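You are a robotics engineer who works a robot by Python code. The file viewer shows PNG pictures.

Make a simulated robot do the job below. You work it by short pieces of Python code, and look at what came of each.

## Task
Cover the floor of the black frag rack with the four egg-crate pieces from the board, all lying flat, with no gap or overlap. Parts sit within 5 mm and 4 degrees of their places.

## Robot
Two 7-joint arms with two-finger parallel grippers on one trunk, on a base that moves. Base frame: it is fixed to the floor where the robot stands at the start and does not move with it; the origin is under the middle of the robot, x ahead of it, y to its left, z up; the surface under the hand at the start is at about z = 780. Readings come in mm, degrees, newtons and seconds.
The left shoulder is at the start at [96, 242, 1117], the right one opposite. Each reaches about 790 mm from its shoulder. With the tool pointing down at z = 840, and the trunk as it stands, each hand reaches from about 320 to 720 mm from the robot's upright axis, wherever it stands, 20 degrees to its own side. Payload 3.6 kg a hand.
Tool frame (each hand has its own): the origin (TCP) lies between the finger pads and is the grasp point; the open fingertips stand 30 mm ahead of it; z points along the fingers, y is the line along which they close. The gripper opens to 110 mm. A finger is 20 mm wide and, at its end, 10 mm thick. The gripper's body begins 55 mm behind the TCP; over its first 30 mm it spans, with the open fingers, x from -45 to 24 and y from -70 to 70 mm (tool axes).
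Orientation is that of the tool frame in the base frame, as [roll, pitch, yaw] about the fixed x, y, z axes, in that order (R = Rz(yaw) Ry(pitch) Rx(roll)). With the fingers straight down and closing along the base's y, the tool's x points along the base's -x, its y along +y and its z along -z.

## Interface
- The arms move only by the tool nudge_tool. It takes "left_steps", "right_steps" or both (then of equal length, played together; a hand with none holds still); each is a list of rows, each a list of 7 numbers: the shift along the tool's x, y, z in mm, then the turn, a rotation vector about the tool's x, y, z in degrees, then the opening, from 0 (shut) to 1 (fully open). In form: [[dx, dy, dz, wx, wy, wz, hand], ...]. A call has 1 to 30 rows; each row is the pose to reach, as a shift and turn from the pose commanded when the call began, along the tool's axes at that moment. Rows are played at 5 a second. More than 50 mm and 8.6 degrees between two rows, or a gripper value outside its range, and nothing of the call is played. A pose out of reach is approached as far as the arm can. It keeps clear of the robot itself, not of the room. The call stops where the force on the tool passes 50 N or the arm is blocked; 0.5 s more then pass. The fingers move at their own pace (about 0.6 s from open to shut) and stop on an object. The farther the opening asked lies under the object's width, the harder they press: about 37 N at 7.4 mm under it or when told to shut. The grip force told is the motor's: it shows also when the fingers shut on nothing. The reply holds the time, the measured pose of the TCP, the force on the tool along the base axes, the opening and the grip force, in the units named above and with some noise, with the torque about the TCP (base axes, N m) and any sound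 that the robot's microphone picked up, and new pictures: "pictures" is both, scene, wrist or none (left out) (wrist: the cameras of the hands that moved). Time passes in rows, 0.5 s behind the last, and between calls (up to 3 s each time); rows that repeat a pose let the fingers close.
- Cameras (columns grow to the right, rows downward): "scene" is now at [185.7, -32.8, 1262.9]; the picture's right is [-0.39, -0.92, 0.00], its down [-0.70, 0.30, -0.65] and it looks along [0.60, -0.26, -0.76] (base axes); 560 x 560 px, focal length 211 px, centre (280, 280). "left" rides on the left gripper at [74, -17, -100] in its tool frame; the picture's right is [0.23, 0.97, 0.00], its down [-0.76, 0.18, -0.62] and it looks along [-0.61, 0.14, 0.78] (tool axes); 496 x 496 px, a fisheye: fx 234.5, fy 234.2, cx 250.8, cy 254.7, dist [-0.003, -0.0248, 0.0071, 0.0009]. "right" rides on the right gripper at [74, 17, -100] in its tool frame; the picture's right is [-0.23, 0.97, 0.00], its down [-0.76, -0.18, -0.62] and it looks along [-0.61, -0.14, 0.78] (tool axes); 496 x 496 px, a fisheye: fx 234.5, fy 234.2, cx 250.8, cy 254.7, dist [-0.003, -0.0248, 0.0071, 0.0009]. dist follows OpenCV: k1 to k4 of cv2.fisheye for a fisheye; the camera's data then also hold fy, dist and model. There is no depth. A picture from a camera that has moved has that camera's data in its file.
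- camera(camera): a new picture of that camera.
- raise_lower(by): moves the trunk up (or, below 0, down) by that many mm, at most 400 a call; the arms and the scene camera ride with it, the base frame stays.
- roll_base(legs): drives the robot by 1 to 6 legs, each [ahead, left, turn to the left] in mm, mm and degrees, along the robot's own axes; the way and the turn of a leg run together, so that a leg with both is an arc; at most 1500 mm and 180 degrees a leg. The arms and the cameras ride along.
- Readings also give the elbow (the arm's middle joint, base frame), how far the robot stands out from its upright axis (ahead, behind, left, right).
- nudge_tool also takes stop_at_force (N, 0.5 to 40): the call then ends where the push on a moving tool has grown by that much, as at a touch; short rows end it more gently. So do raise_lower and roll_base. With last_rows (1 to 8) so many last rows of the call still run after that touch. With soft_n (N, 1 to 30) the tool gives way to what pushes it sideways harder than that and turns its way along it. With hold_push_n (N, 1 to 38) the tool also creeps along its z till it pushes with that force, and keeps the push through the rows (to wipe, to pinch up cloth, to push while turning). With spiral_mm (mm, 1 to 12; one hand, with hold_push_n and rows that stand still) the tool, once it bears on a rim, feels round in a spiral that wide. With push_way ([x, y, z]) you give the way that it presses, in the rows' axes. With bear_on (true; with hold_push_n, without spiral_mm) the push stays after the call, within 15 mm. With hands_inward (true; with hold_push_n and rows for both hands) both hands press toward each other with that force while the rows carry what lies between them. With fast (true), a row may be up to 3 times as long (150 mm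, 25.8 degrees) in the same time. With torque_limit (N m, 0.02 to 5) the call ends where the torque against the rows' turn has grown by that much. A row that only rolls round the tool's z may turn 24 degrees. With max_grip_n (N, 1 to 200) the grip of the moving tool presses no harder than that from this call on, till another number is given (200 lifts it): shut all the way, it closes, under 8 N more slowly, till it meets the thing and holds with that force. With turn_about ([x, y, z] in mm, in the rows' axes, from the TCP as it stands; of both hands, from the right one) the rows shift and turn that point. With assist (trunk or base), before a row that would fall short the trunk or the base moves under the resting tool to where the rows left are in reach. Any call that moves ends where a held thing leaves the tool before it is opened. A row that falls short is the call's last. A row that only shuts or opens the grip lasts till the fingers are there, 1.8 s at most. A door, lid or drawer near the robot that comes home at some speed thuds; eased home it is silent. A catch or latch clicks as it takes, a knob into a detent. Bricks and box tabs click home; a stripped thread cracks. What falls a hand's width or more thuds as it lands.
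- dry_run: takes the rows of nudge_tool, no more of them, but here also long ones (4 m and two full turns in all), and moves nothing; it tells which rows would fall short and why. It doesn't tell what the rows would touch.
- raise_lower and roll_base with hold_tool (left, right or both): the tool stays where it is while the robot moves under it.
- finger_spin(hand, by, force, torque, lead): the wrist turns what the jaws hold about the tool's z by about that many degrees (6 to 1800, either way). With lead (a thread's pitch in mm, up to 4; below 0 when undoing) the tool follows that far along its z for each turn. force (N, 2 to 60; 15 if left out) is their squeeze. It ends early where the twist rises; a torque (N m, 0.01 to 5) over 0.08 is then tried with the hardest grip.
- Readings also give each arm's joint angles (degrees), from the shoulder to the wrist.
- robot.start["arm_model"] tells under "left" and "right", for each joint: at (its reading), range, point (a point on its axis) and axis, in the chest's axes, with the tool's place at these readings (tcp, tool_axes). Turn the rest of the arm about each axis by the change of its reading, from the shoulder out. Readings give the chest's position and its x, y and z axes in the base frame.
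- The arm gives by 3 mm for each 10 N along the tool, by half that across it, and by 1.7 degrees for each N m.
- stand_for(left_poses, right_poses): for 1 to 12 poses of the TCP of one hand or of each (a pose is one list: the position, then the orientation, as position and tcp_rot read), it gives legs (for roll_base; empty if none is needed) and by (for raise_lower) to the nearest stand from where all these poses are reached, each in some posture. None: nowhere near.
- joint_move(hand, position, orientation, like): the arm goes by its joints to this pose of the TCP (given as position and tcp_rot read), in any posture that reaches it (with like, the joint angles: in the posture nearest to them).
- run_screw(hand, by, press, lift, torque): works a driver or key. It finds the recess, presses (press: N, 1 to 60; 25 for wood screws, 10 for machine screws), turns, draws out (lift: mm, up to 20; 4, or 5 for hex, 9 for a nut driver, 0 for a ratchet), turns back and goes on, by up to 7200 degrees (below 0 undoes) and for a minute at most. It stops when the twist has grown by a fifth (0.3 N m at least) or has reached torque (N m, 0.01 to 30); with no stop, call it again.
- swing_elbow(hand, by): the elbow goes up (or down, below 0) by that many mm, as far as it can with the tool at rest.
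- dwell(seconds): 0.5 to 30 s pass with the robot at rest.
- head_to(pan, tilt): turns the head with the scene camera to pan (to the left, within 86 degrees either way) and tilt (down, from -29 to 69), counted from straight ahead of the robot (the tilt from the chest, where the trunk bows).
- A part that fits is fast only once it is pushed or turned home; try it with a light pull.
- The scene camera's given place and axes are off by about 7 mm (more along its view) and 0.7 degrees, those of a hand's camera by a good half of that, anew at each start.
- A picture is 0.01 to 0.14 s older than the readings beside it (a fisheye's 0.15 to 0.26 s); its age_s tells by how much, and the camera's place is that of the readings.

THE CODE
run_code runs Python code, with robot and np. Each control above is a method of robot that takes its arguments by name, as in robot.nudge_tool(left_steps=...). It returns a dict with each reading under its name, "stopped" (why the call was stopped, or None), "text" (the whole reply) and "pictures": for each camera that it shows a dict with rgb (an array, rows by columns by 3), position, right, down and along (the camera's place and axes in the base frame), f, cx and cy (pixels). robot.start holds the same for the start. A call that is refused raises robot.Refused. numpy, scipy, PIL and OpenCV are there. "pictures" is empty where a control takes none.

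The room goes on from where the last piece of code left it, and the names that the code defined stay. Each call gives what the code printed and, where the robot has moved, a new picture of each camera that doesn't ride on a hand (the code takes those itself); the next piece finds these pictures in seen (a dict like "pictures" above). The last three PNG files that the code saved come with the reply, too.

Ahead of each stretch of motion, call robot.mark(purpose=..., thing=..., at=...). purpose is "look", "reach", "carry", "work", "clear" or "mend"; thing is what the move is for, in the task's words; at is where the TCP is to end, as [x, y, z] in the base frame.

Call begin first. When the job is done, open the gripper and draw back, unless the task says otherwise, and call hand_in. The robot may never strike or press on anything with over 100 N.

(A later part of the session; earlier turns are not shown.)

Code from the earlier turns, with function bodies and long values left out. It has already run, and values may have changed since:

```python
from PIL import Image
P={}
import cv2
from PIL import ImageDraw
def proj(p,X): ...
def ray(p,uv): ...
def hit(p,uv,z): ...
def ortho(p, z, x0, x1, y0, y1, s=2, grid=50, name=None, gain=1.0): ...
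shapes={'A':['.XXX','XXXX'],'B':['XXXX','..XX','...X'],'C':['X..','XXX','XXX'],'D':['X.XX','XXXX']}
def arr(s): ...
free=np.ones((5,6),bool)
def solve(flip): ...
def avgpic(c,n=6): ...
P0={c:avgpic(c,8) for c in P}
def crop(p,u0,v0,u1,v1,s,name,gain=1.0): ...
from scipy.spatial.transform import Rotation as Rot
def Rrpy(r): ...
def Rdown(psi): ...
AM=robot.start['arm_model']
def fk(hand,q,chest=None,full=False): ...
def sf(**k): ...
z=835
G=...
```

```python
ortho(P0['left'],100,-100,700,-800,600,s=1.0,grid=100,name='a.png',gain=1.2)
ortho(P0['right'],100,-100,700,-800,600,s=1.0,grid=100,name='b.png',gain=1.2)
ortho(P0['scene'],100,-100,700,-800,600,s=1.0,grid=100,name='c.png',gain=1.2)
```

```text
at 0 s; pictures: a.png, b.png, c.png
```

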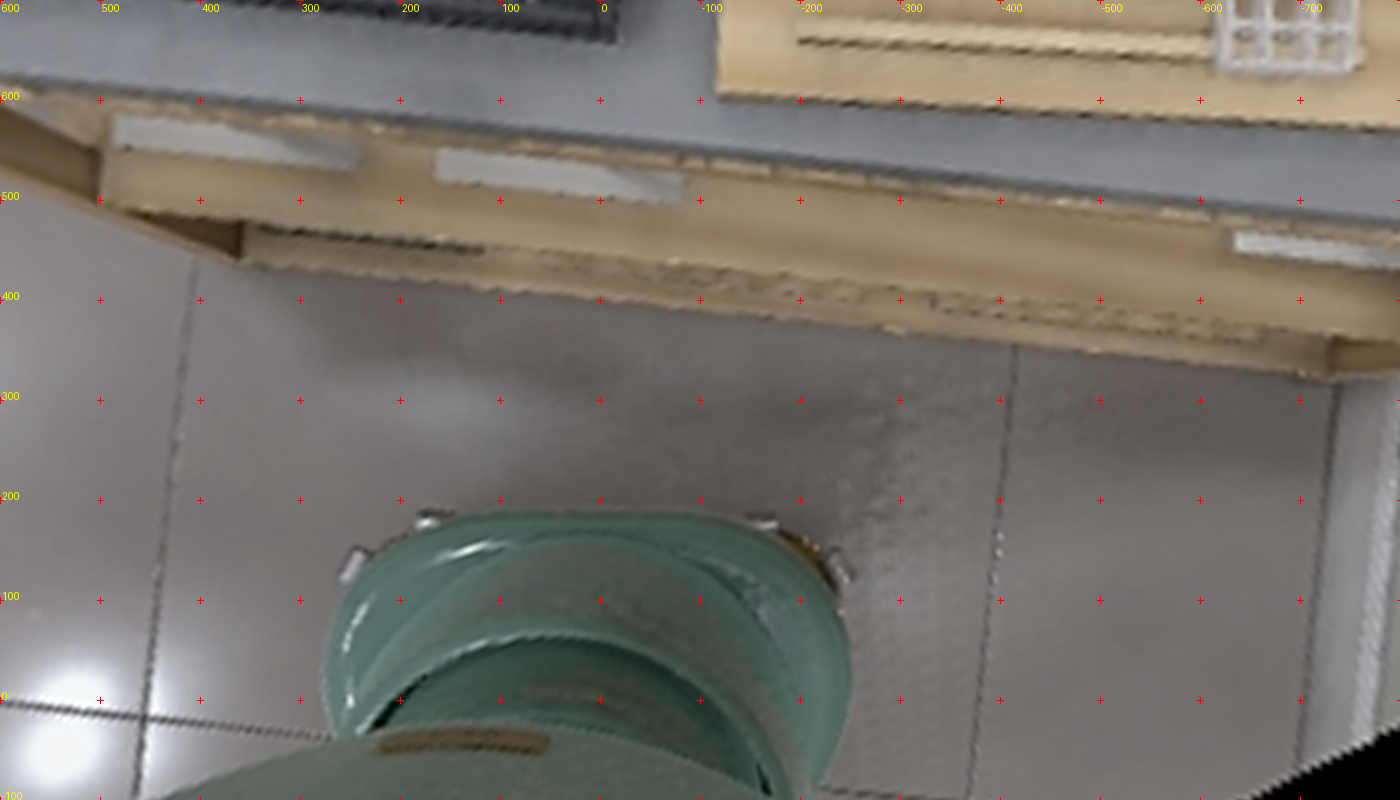

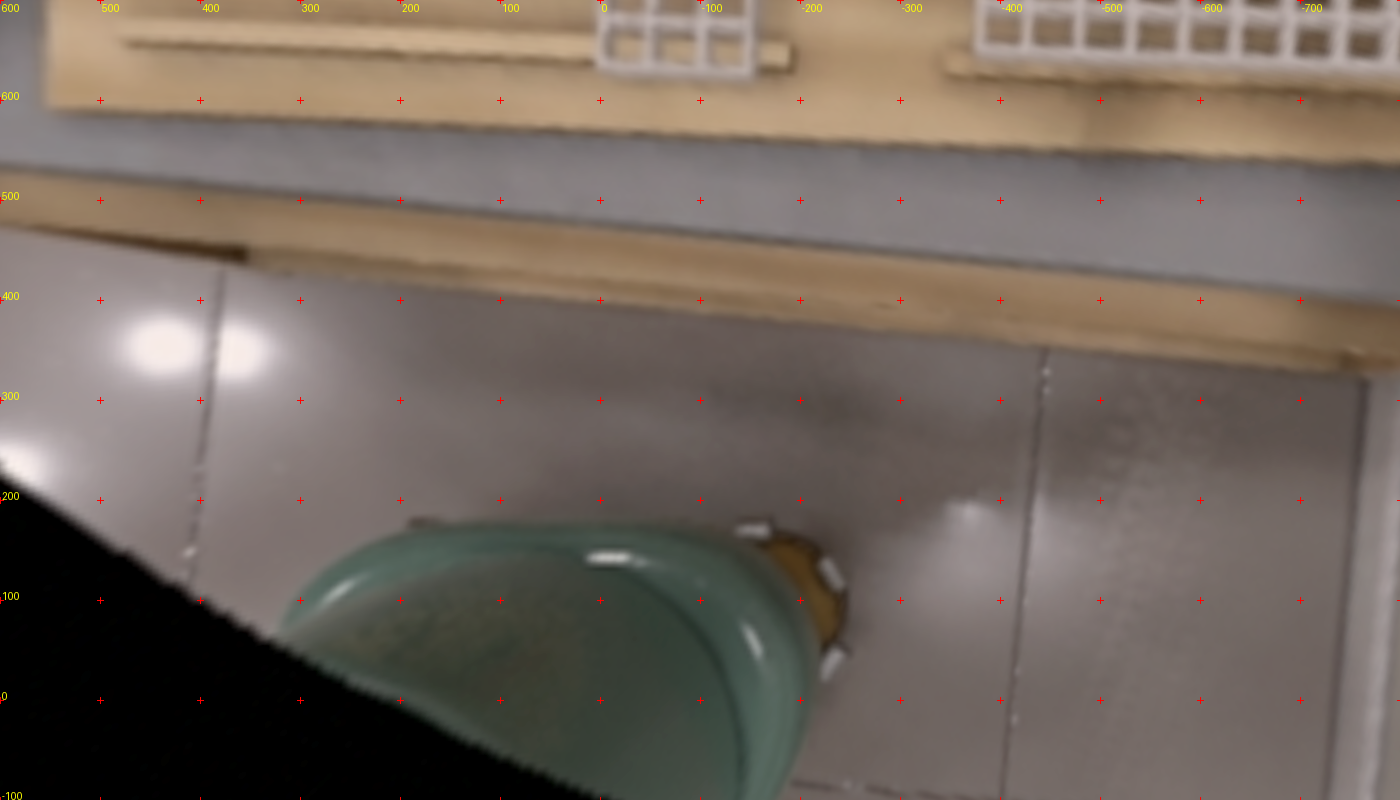

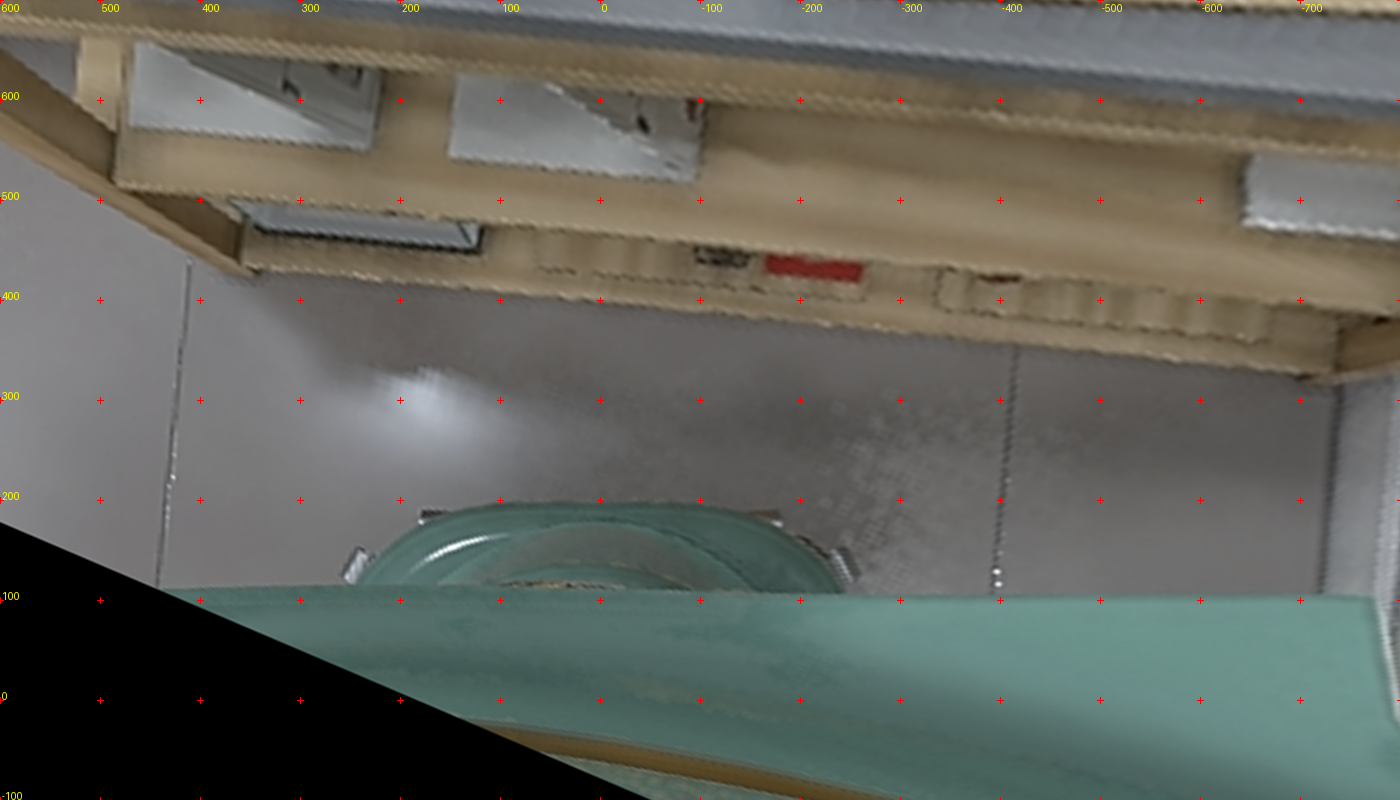

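```python
s=P0['scene']
b=hit(s,(101.8,379.3),780); print(b)
for h in (10,13,16,19,22): print(h,proj(s,b+[0,0,h]))
b=hit(s,(247.2,337.9),780); print(b)
for h in (10,13,16,19,22): print(h,proj(s,b+[0,0,h]))
def tri(obs):
    A=np.zeros((3,3)); B=np.zeros(3)
    for p,uv in obs:
        d=ray(p,uv); M=np.eye(3)-np.outer(d,d); A+=M; B+=M@p['position']
    X=np.linalg.solve(A,B); return X,[np.round(proj(p,X)-uv,1) for p,uv in obs]
crop(P0['right'],120,135,300,320,6,'a.png')
crop(P0['right'],305,135,496,300,6,'b.png',1.4)
crop(P0['left'],20,130,235,290,6,'c.png')
```

```text
[457.99452433 267.35273659 780.        ]
10 [ 98.75294215 377.93706259]
13 [ 97.82097211 377.51228367]
16 [ 96.87936817 377.08311375]
19 [ 95.92798018 376.6494844 ]
22 [ 94.96665485 376.21132575]
[426.29883636 -48.4428926  780.        ]
10 [246.71343842 336.07811545]
13 [246.56319702 335.51631606]
16 [246.41159322 334.94942223]
19 [246.25860841 334.37736434]
22 [246.10422362 333.80007152]
at 0 s; pictures: a.png, b.png, c.png
```

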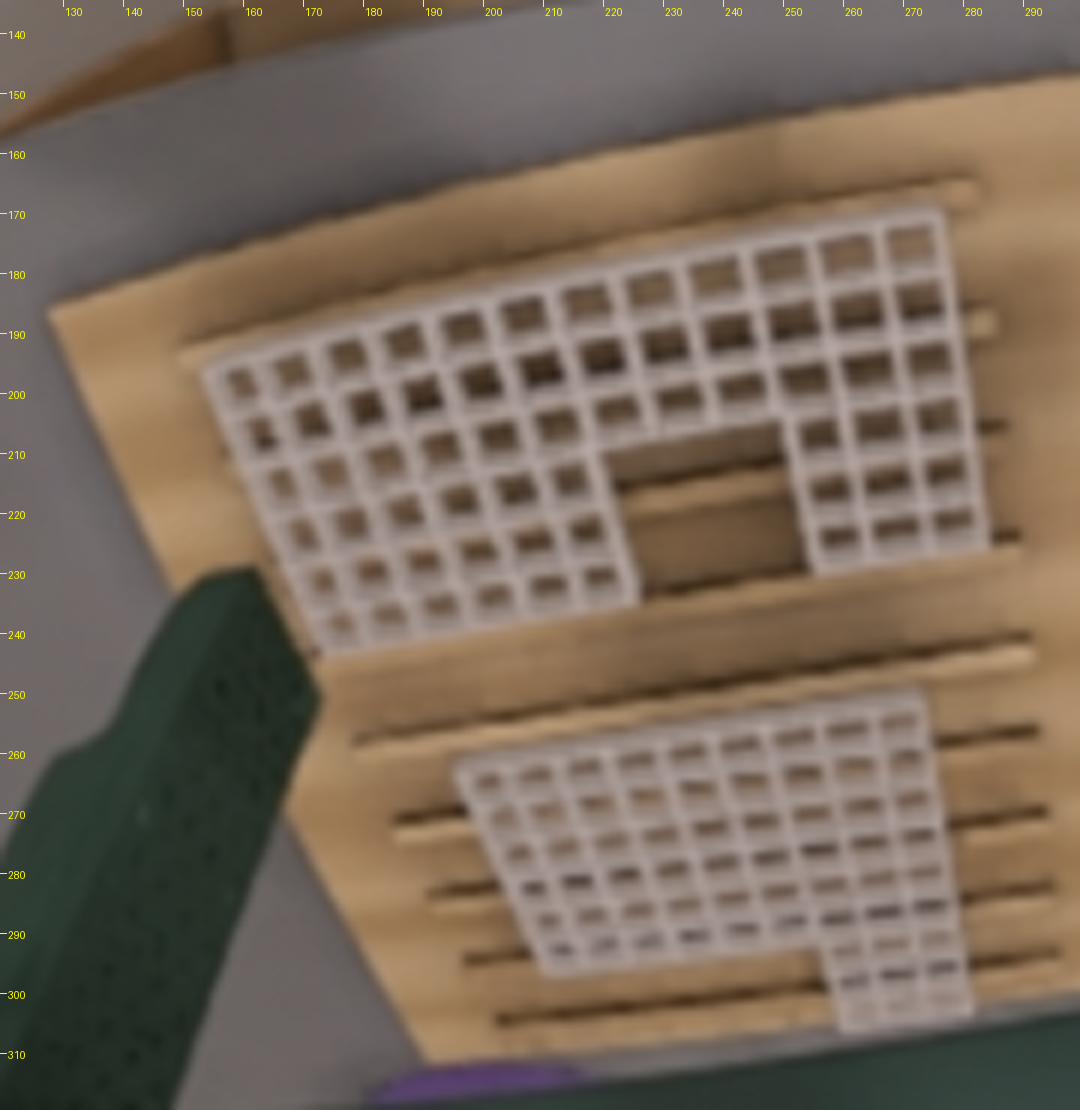

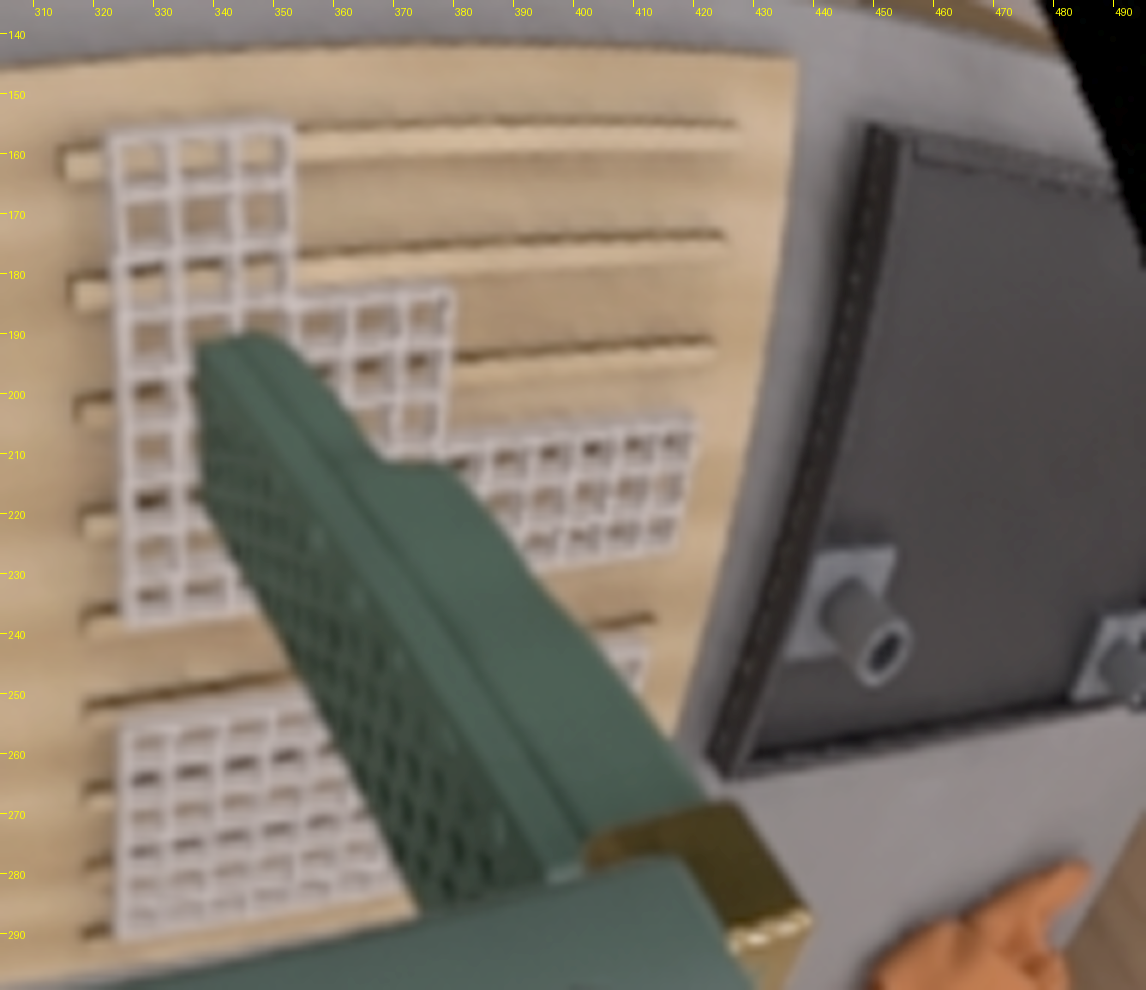

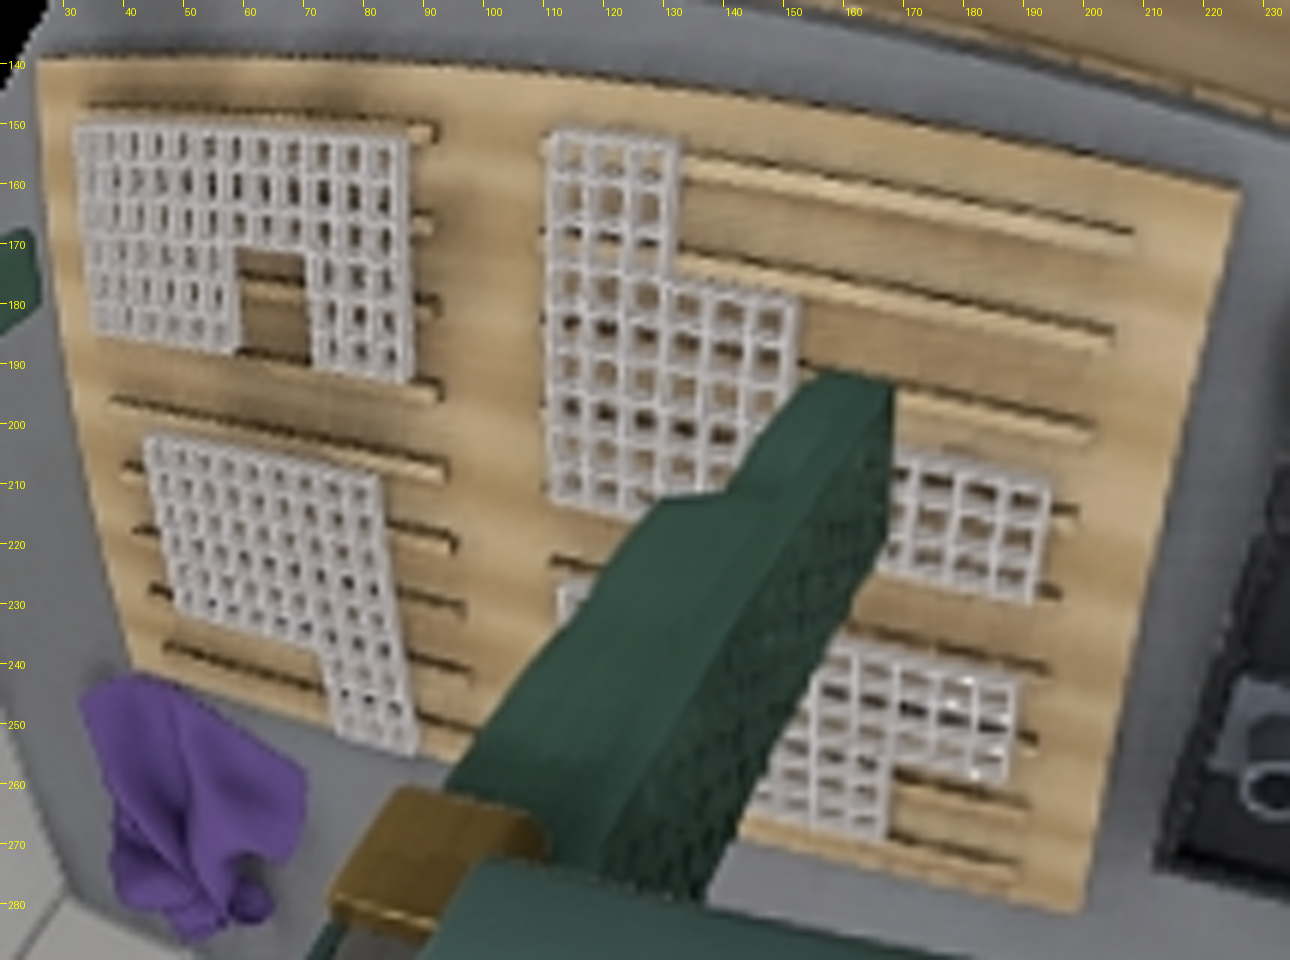

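```python
def Rz(a): return Rot.from_euler('z',a,degrees=True).as_matrix()
def chest_at(bx,by,th):
    c0=np.array(robot.start['chest position'])-[-5.1,-2.8,0]; A=np.array(robot.start['chest axes']).T
    return Rz(th)@c0+[bx,by,0],Rz(th)@A
class FK:
    def __init__(s,hand):
        m=AM[hand]; s.P=np.array(m['point']); a=np.array(m['axis']); s.A=a/np.linalg.norm(a,axis=1)[:,None]
        s.q0=np.array(m['at']); s.tcp=np.array(m['tcp']); s.T=np.array(m['tool_axes']).T; s.rng=np.array(m['range'])
        s.K=[np.array([[0,-a[2],a[1]],[a[2],0,-a[0]],[-a[1],a[0],0]]) for a in s.A]
    def __call__(s,q,ch):
        R=ch[1].copy(); t=ch[0].copy(); pts=[];ax=[]
        for i in range(7):
            pts.append(R@s.P[i]+t); ax.append(R@s.A[i]); a=np.radians(q[i]-s.q0[i])
            Ri=np.eye(3)+np.sin(a)*s.K[i]+(1-np.cos(a))*s.K[i]@s.K[i]
            t=t+R@(s.P[i]-Ri@s.P[i]); R=R@Ri
        return R@s.tcp+t,R@s.T,np.array(pts),np.array(ax)
    def ik(s,q,ch,p,R,ez=None,it=60):
        q=np.array(q,float)
        for k in range(it):
            pp,RR,pts,ax=s(q,ch)
            e=np.r_[(p-pp)/300,Rot.from_matrix(R@RR.T).as_rotvec()]
            J=np.vstack([np.cross(ax,pp-pts).T/300,ax.T])
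            if ez is not None:
                e=np.r_[e,(ez-pts[3,2])/300]; j=np.cross(ax,pts[3]-pts)[:,2]/300; j[3:]=0; J=np.vstack([J,j])
            if np.abs(e).max()<1e-4: break
            d=J.T@np.linalg.solve(J@J.T+1e-4*np.eye(len(e)),e); d*=min(1,0.2/np.abs(d).max())
            q+=np.degrees(d)
        return q,np.abs(e).max(),pts[3]
FR=FK('right'); FL=FK('left')
ch=chest_at(110,20,0)
pts={'Dp':(460,-520,268),'Dq':(570,-5,175),'Ap':(650,-250,268),'Aq':(550,198,175),'Cp':(680,-462,178),'Cq':(585,70,355),'Bp':(495,-282,178),'Bq':(515,100,355)}
for k,(x,y,psi) in pts.items():
    for ez in (1050,1120,1200):
        q=np.array(AM['right']['at'],float); p0,R0,_,_=FR(q,ch)
        for t in np.linspace(0.1,1,10):
            q,e,el=FR.ik(q,ch,p0+(np.array([x,y,835])-p0)*t,Rdown(180+(psi-180)*t),ez=1120+(ez-1120)*t)
        print(k,ez,q.round(0),round(e,4),el.round(0))
```

```text
Dp 1050 [ -35.   73.   41.  108.  110. -104.  -49.] 0.0 [ 172. -523. 1050.]
Dp 1120 [-93.  80.  86. 108. 111. -84. -55.] 0.0001 [ 187. -532. 1120.]
Dp 1200 [ 16. 109. -39. 108. 116. -60. -64.] 0.0 [ 229. -521. 1200.]
Dq 1050 [  90.   18.  -92.  101.  110. -104.  121.] 0.0001 [ 510. -287. 1050.]
Dq 1120 [ 105.   15. -110.  101.  113.  -84.  115.] 0.0 [ 520. -274. 1120.]
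Dq 1200 [ 121.    6. -130.  101.  122.  -60.  104.] 0.0 [ 513. -229. 1200.]
Ap 1050 [  84.   49.  -81.   95.  111. -104.  -10.] 0.0 [ 429. -435. 1050.]
Ap 1120 [ 106.   47. -112.   95.  115.  -84.  -17.] 0.0 [ 444. -430. 1120.]
Ap 1200 [ 126.   35. -144.   95.  127.  -59.  -29.] 0.0 [ 463. -386. 1200.]
Aq 1050 [  89.  -20.  -92.   62.  111. -104.  121.] 0.0 [ 486.  -83. 1050.]
Aq 1120 [ 106.  -24. -114.   62.  129.  -82.  111.] 0.0 [ 486.  -68. 1120.]
Aq 1200 [ 135.  -50. -161.   63.  204.  -55.   65.] 0.0132 [ 405.   13. 1198.]
Cp 1050 [  79.   57.  -69.   66.  111. -104.   41.] 0.0 [ 392. -467. 1050.]
Cp 1120 [ 108.   56. -119.   66.  127.  -82.   32.] 0.0 [ 407. -465. 1120.]
Cp 1200 [ 127.   33. -178.   66.  174.  -55.    1.] 0.0 [ 461. -389. 1200.]
Cq 1050 [  90.    4.  -92.   85.  111. -104.  -60.] 0.0 [ 518. -210. 1050.]
Cq 1120 [ 105.    1. -110.   85.  118.  -83.  -68.] 0.0 [ 524. -197. 1120.]
Cq 1200 [ 122.  -10. -132.   85.  136.  -58.  -84.] 0.0 [ 504. -146. 1200.]
Bp 1050 [  65.   72.  -68.  131.  106. -105.   92.] 0.0 [ 315. -508. 1050.]
Bp 1120 [ 111.   71. -119.  131.  102.  -85.   88.] 0.0 [ 338. -506. 1120.]
Bp 1200 [ 139.   58. -155.  131.  100.  -62.   83.] 0.0001 [ 370. -476. 1200.]
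Bq 1050 [  91.   -0.  -95.   95.  111. -104.  -46.] 0.0 [ 516. -188. 1050.]
Bq 1120 [ 105.   -3. -109.   95.  115.  -84.  -53.] 0.0 [ 522. -173. 1120.]
Bq 1200 [ 122.  -12. -126.   95.  127.  -59.  -66.] 0.0 [ 500. -130. 1200.]
at 0 s; pictures: none, as the robot has not moved
```

```python
def show(r,h='right'):
    print('stopped:',r.get('stopped'),'| t',r['clock'],'| pos',r[h+'_position'],'rot',r[h+'_tcp_rot'],'F',r[h+'_force'],'T',r[h+'_wrist_torque'],'w',r[h+'_gripper_width'],'g',r[h+'_grasp_force'],'q',r[h+'_joint angles'],'elb',r[h+'_elbow'])
    for l in r['text'].split('\n'):
        if not any(l.startswith(k) for k in ('clock','left_','right_','trunk','robot x','stands','chest','head')): print('  >',l)
robot.mark(purpose='reach',thing='notched egg-crate piece on the board',at=[460,-520,835])
r=robot.roll_base(legs=[[115,52,0]])
print(r['text'])
P1={c:avgpic(c,6) for c in ('scene','left','right')}
r=robot.camera(camera='right'); print(r.keys())
ortho(P1['left'],800,380,760,-380,300,s=2,name='a.png',gain=1.5)
ortho(P1['right'],810,380,760,-660,20,s=2,name='b.png',gain=1.2)
```

```text
clock: 2.3
left_position: [459.9, -3.2, 1130.1]
left_tcp_rot: [180.0, -0.1, -179.9]
left_force: [0.4, 0.0, -0.8]
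left_wrist_torque: [-0.06, 0.0, 0.01]
left_gripper_width: 109.9
left_grasp_force: 0.0
left_joint angles: [144.0, 4.0, -92.4, 98.4, 163.6, -103.0, 123.9]
left_elbow: [445.4, 286.6, 1325.1]
right_position: [489.1, -378.9, 1042.9]
right_tcp_rot: [180.0, -0.1, -179.9]
right_force: [1.0, 0.2, 0.8]
right_wrist_torque: [-0.02, 0.01, 0.01]
right_gripper_width: 110.2
right_grasp_force: 0.0
right_joint angles: [68.8, 87.4, -32.4, 119.3, 159.5, -145.8, 91.7]
right_elbow: [249.3, -503.6, 1119.7]
trunk travel left (down, up): [-234.0, 529.0]
robot x, y, heading: [116.2, 54.7, -0.0]
stands out: [423.0, 305.0, 304.0, 618.0]
chest position: [193.6, 52.2, 1120.1]
chest axes: [[0.9769, 0.0015, -0.2137], [-0.0016, 1.0, 0.0], [0.2137, 0.0004, 0.9769]]
head pan, tilt: [-23.1, 49.4]
dict_keys(['stopped', 'text', 'taken', 'pictures'])
at 2 s; pictures: scene, a.png, b.png
```

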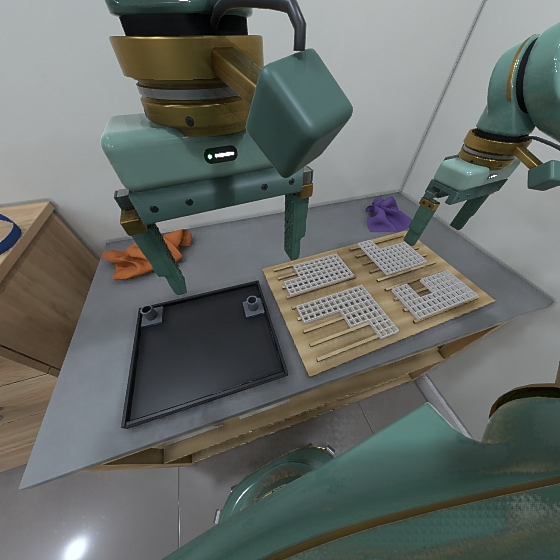

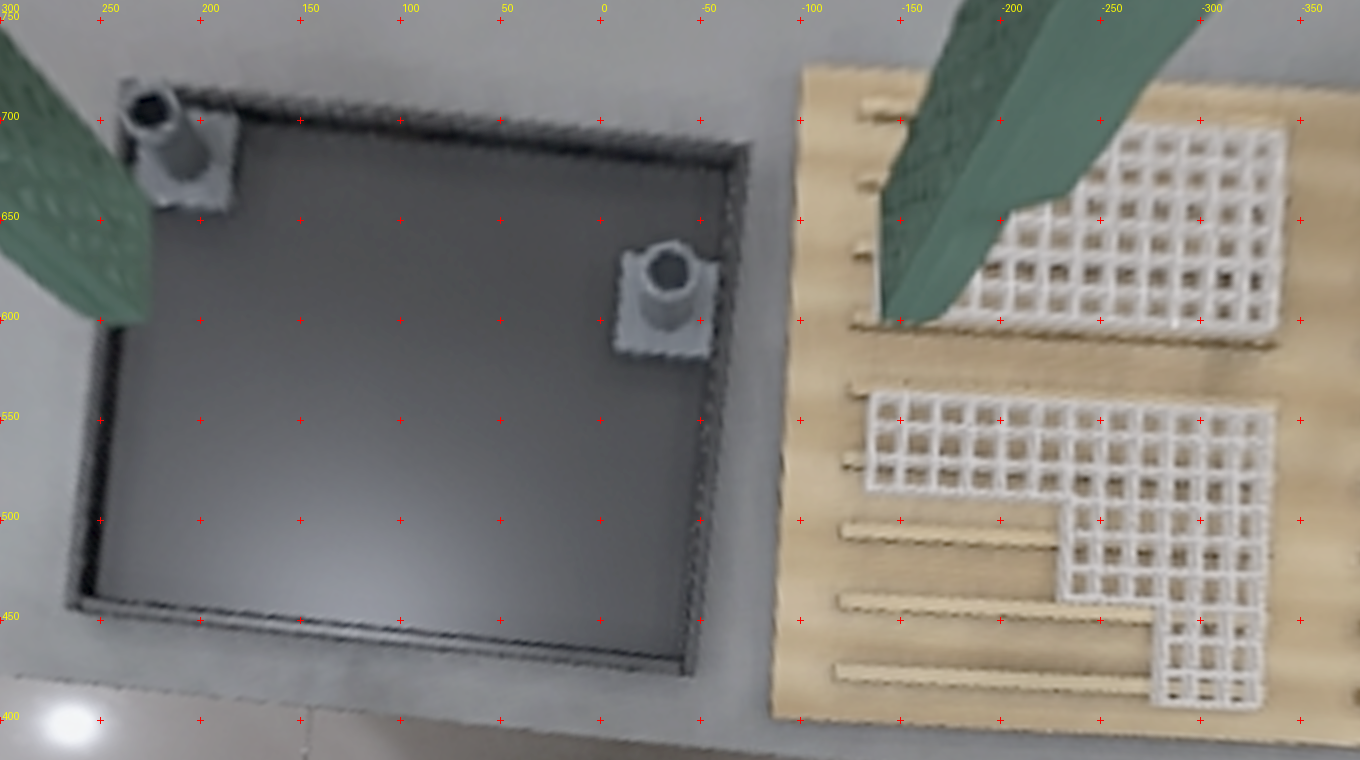

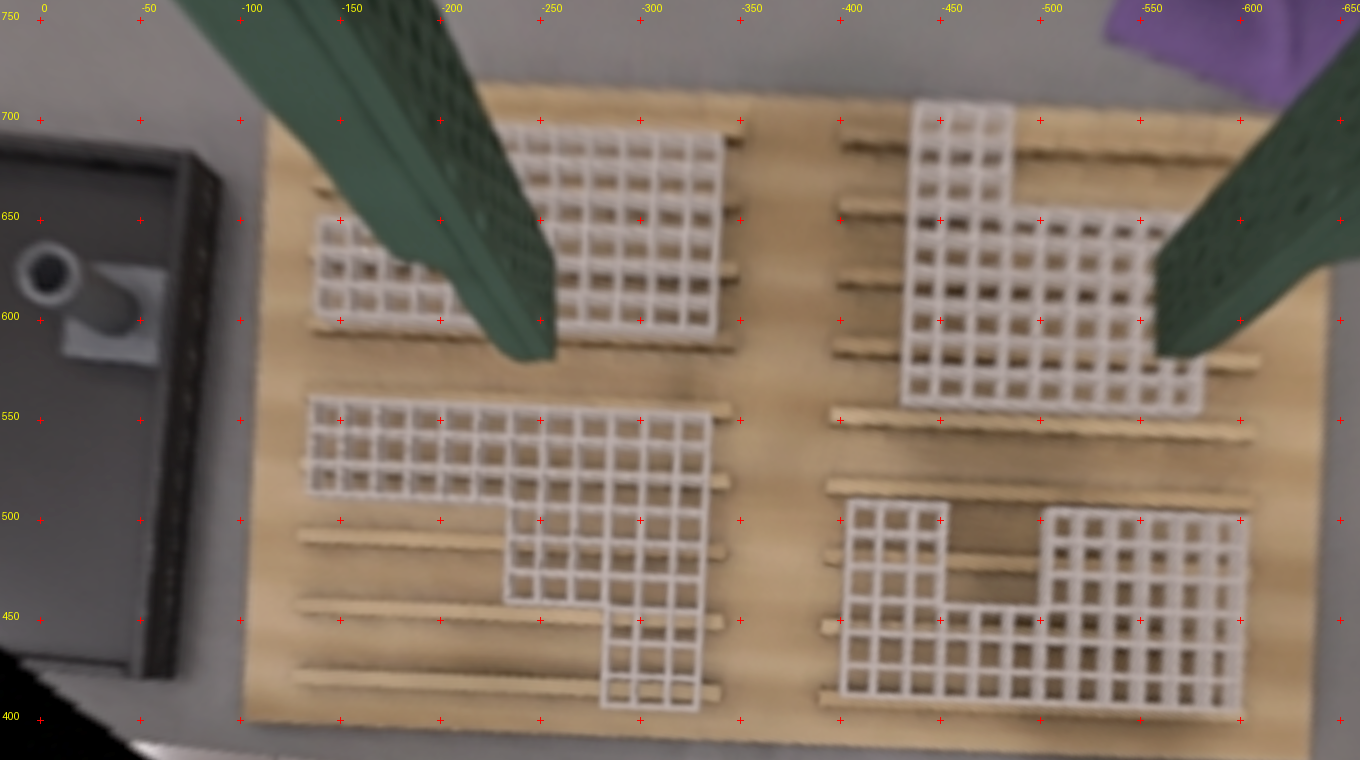

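```python
from scipy.special import comb
LAST={'r':None}
def cur(h='right'):
    r=LAST['r']; return np.array(r[h+'_position'],float),Rrpy(r[h+'_tcp_rot'])
def yaw_of(R): return np.degrees(np.arctan2(R[1,0],R[0,0]))
def to_rows(p0,R0,poses):
    return [[*map(float,R0.T@(p-p0)),*map(float,np.degrees(Rot.from_matrix(R0.T@R).as_rotvec())),float(g)] for p,R,g in poses]
def bez(C,t):
    n=len(C)-1; return sum(comb(n,i)*t**i*(1-t)**(n-i)*np.array(C[i],float) for i in range(n+1))
def ease(t,a=0.25):
    v=1/(1-a)
    return v*t*t/(2*a) if t<a else (1-v*(1-t)**2/(2*a) if t>1-a else v*(t-a/2))
def path(p0,R0,ctrl,psi1,g0,g1,n,psi0=None,yr=(0,1),gr=(0,1),a=0.25):
    # bezier through control points; yaw from psi0 to psi1 (unwrapped), tilt error removed on the way
    y0=yaw_of(R0)
    psi0=y0+360*round(((psi1 if psi0 is None else psi0)-y0)/360)
    E=Rot.from_matrix(R0@Rdown(psi0).T).as_rotvec()
    out=[]
    for i in range(1,n+1):
        t=i/n; s=ease(t,a)
        u=ease(np.clip((t-yr[0])/(yr[1]-yr[0]),0,1),0.15); w=np.clip((t-gr[0])/(gr[1]-gr[0]),0,1)
        out.append((bez([p0]+list(ctrl),s),Rot.from_rotvec(E*(1-t)).as_matrix()@Rdown(psi0+(psi1-psi0)*u),g0+(g1-g0)*w))
    return out
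def steps(p0,R0,poses):
    m=[0,0]
    for p,R,g in poses:
        m=[max(m[0],np.linalg.norm(p-p0)),max(m[1],np.degrees(Rot.from_matrix(R0.T@R).magnitude()))]; p0,R0=p,R
    return np.round(m,1)
LAST['r']={'left_position':[459.9,-3.2,1130.1],'left_tcp_rot':[180,-0.1,-179.9],'right_position':[489.1,-378.9,1042.9],'right_tcp_rot':[180,-0.1,-179.9]}
p0,R0=cur(); pl,Rl=cur('left')
pr=path(p0,R0,[[465,-500,1010],[457.5,-524,930],[457.5,-524,880]],268.3,1,1,14,psi0=180)
pL=path(pl,Rl,[[500,200,1130],[490,430,1050]],180,1,1,14,psi0=180)
print(steps(p0,R0,pr),steps(pl,Rl,pL))
rr=to_rows(p0,R0,pr); rl=to_rows(pl,Rl,pL)
print(robot.dry_run(right_steps=rr,left_steps=rl)['text'])
```

```text
[28.5  7.4] [43.9  0. ]
every row is in reach
at 2 s; pictures: scene
```

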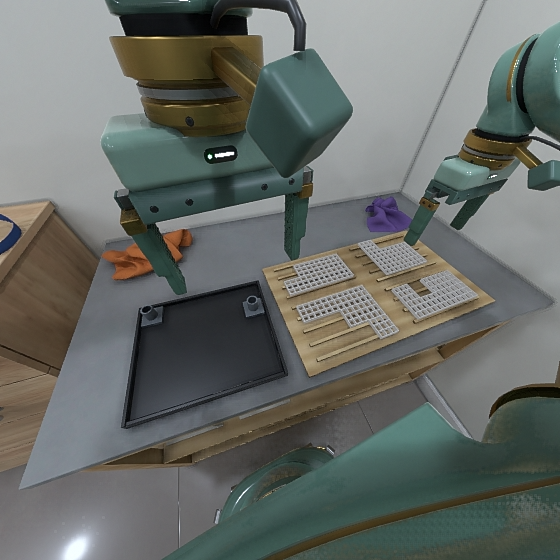

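```python
print(tri([(P0['scene'],(41,186.5)),(P1['scene'],(50,200.5))]))
for z in (780,850,900,950,1000): print(z,hit(P1['scene'],(50,200.5),z).round(),hit(P1['scene'],(0,290),z).round(),hit(P1['scene'],(0,205),z).round())
Image.fromarray(P1['left']['rgb']).resize((992,992),Image.LANCZOS).save('a.png')
Image.fromarray(P1['scene']['rgb']).resize((1120,1120),Image.LANCZOS).save('b.png')
```

```text
(array([1081.03237677,  403.15857576,  951.40206631]), [array([-1. ,  0.1]), array([ 1.1, -0.2])])
780 [1511.  618.  780.] [963. 619. 780.] [1550.  808.  780.]
850 [1335.  531.  850.] [867. 533. 850.] [1369.  693.  850.]
900 [1210.  469.  900.] [799. 470. 900.] [1239.  612.  900.]
950 [1085.  408.  950.] [730. 408. 950.] [1110.  530.  950.]
1000 [ 960.  346. 1000.] [ 662.  346. 1000.] [ 981.  449. 1000.]
at 2 s; pictures: a.png, b.png
```

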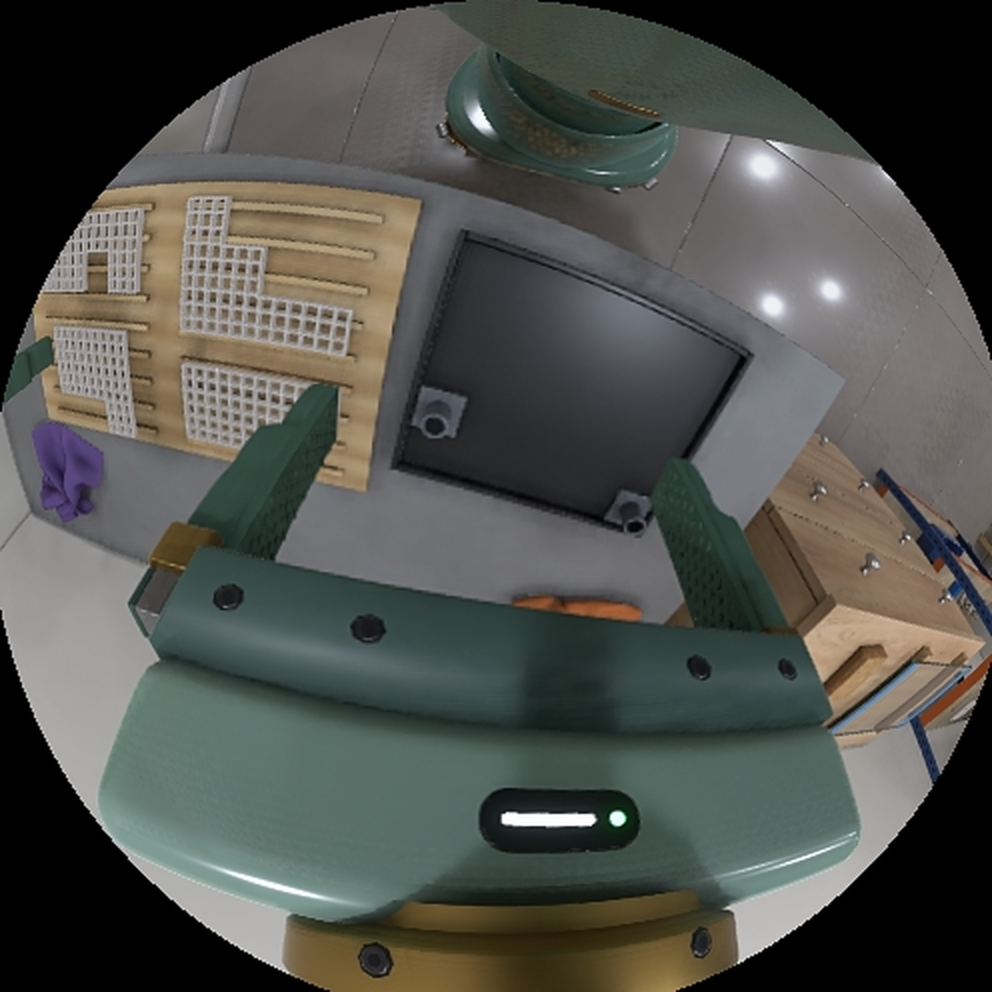

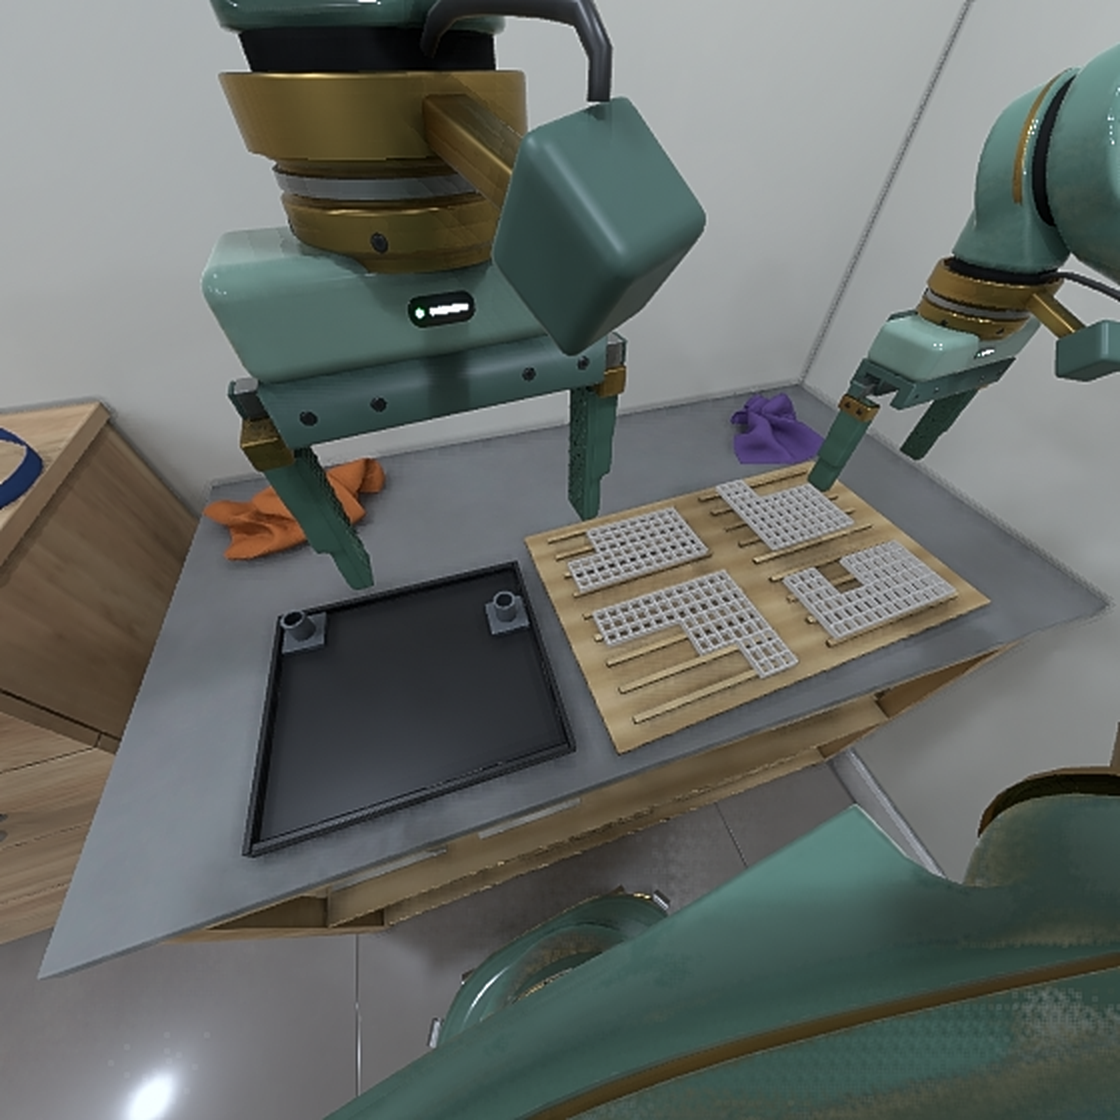

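```python
robot.mark(purpose='reach',thing='notched egg-crate piece on the board',at=[457.5,-524,835])
r=robot.nudge_tool(right_steps=rr,left_steps=rl); LAST['r']=r; show(r); show(r,'left')
P2={c:avgpic(c,8) for c in ('scene','left','right')}
Image.fromarray(P2['right']['rgb']).resize((992,992),Image.LANCZOS).save('a.png')
ortho(P2['right'],810,350,600,-680,-380,s=4,name='b.png',gain=1.2)
```

```text
stopped: None | t 5.3 | pos [457.6, -523.0, 878.9] rot [179.8, 0.2, -91.5] F [-0.8, -0.1, 0.3] T [-0.02, -0.01, -0.04] w 110.2 g 0.1 q [75.2, 103.1, -77.0, 103.7, 119.5, -90.1, -60.7] elb [176.8, -501.7, 1142.1]
  > left joints allow a turn about the tool's z of: [270.0, -80.0]
  > right joints allow a turn about the tool's z of: [240.0, -110.0]
stopped: None | t 5.3 | pos [492.1, 432.3, 1048.3] rot [-179.9, 0.0, 180.0] F [-0.1, -0.5, -0.9] T [-0.05, 0.02, 0.0] w 109.9 g 0.1 q [138.6, 82.3, -103.1, 123.8, 157.2, -134.6, 93.4] elb [270.5, 598.8, 1152.9]
  > left joints allow a turn about the tool's z of: [270.0, -80.0]
  > right joints allow a turn about the tool's z of: [240.0, -110.0]
at 5 s; pictures: scene, a.png, b.png
```

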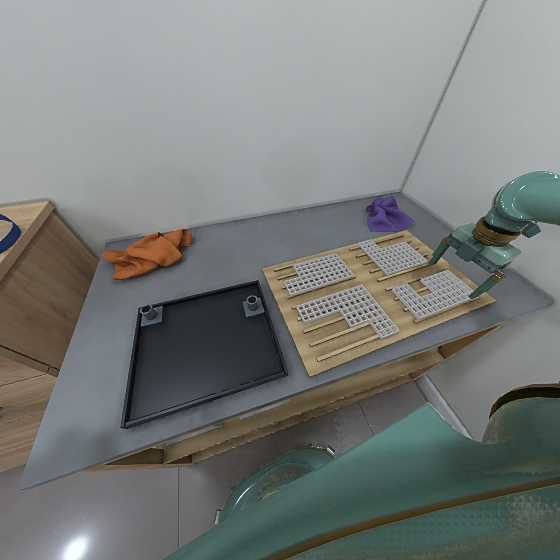

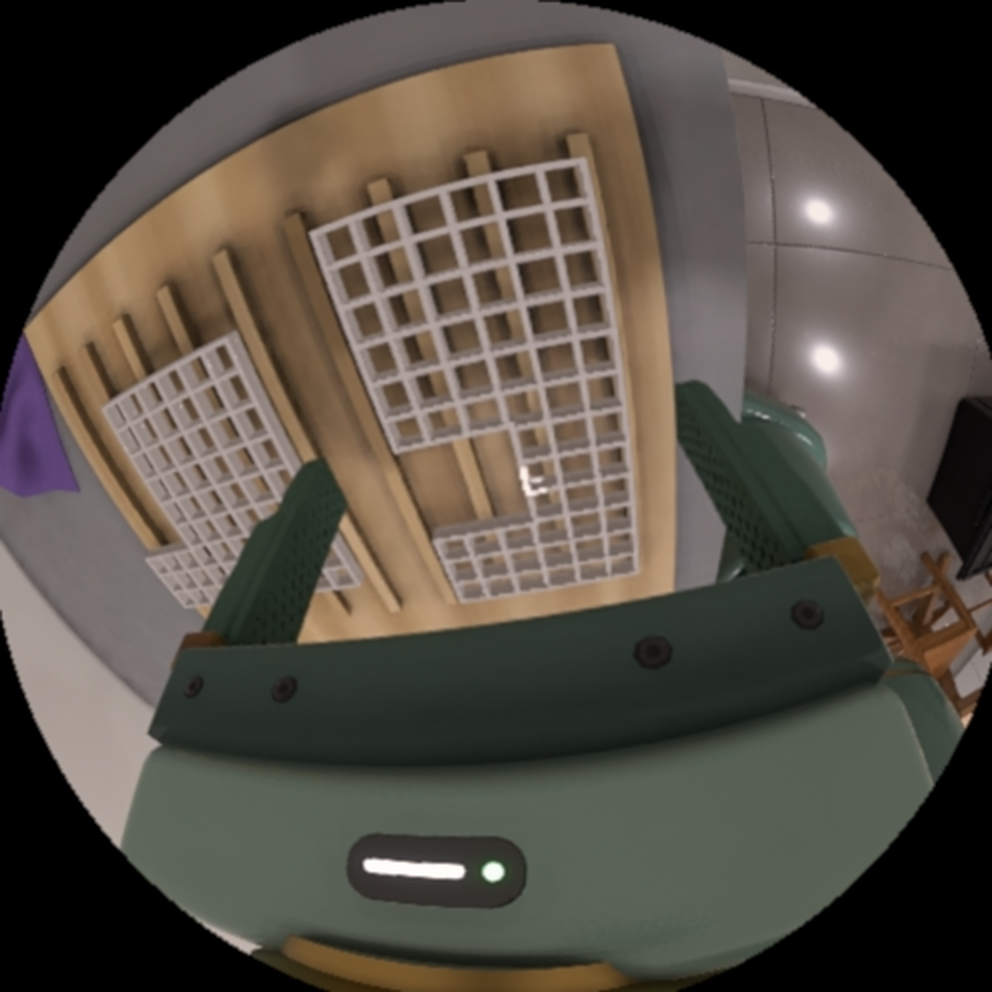

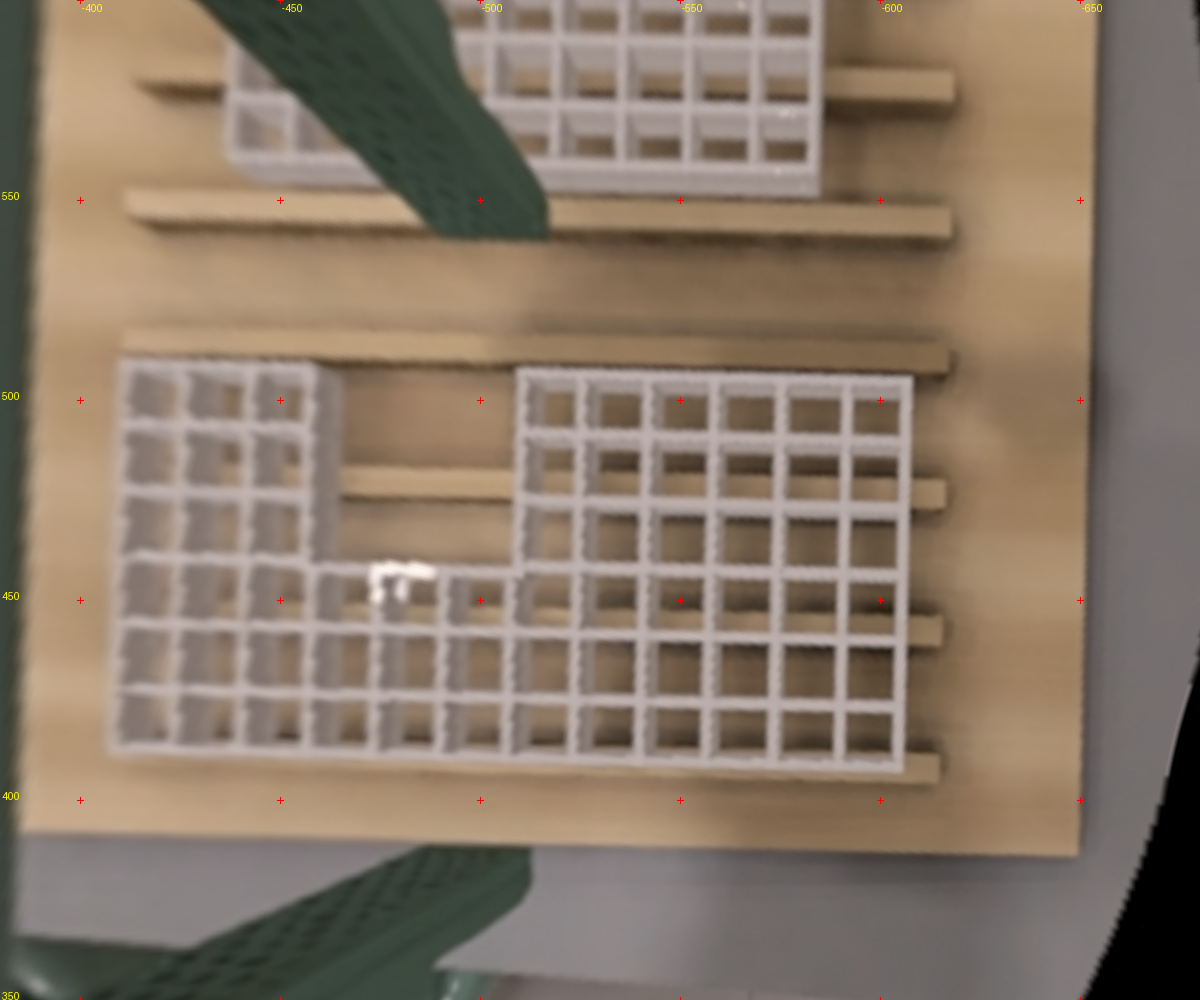

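```python
def cam_R(p): 
    M=np.array([p['right'],p['down'],p['along']]).T; U,_,V=np.linalg.svd(M); return U@V
# nominal mount from the start readings
for Pk,(pos,rot) in ((P0,(robot.start['right_position'],robot.start['right_tcp_rot'])),(P1,([489.1,-378.9,1042.9],[180,-0.1,-179.9])),(P2,(r['right_position'],r['right_tcp_rot']))):
    p=Pk['right']; R=Rrpy(rot); print(R.T@(p['position']-np.array(pos)),(R.T@cam_R(p)).T.round(4).tolist())
ps=[robot.camera(camera='right')['pictures']['right'] for i in range(4)]
for q in ps: print(q['position'],q['along'])
print(robot.camera(camera='right')['text'])
al=np.array([-0.6068,-0.1413,0.7822]); rt=np.array([-0.2265,0.974,0]); al/=np.linalg.norm(al); rt-=al*(rt@al); rt/=np.linalg.norm(rt)
MR0=np.array([rt,np.cross(al,rt),al]).T; MT0=np.array([74.2,17.2,-100.])
def mkcam(p,pos,R):
    q=dict(p); q['position']=pos; q['right'],q['down'],q['along']=R[:,0],R[:,1],R[:,2]; return q
tc=mkcam(P2['right'],MT0,MR0)
def overlay(p,u0,v0,u1,v1,s,lines,name,gain=1.0,col=(255,0,0)):
    I=crop(p,u0,v0,u1,v1,s,None,gain); D=ImageDraw.Draw(I)
    for L in lines:
        L=np.array(L,float); X=np.vstack([np.linspace(L[i],L[i+1],12) for i in range(len(L)-1)])
        uv=(proj(p,X)-[u0,v0]+.5)*s; D.line([tuple(a) for a in uv],fill=col,width=1)
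    if name: I.save(name)
    return I
def fing(w): return [[[10,s*w,-20],[10,s*w,30],[-10,s*w,30],[-10,s*w,-20]] for s in(1,-1)]+[[[10,s*w,30],[10,s*(w+10),30],[10,s*(w+10),0]] for s in (1,-1)]
overlay(tc,85,215,195,330,9,fing(55),'a.png',2)
overlay(tc,325,180,440,300,9,fing(55),'b.png',2)
```

```text
[  74.3   17.1 -100.3] [[-0.2265, 0.974, 0.0003], [-0.7619, -0.177, -0.623], [-0.6068, -0.1413, 0.7822]]
[ 73.24045084  18.72755517 -99.07232226] [[-0.2276, 0.9738, -0.0017], [-0.7611, -0.179, -0.6234], [-0.6073, -0.1406, 0.7819]]
[ 74.83236335  17.58298972 -98.80104184] [[-0.2279, 0.9737, -0.0017], [-0.7619, -0.1794, -0.6224], [-0.6064, -0.1405, 0.7827]]
[ 438.4 -597.7  977.5] [ 0.1537  0.6053 -0.7811]
[ 438.4 -597.7  977.5] [ 0.1537  0.6053 -0.7811]
[ 438.4 -597.7  977.5] [ 0.1537  0.6053 -0.7811]
[ 438.4 -597.7  977.5] [ 0.1537  0.6053 -0.7811]
taken
at 5 s; pictures: a.png, b.png
```

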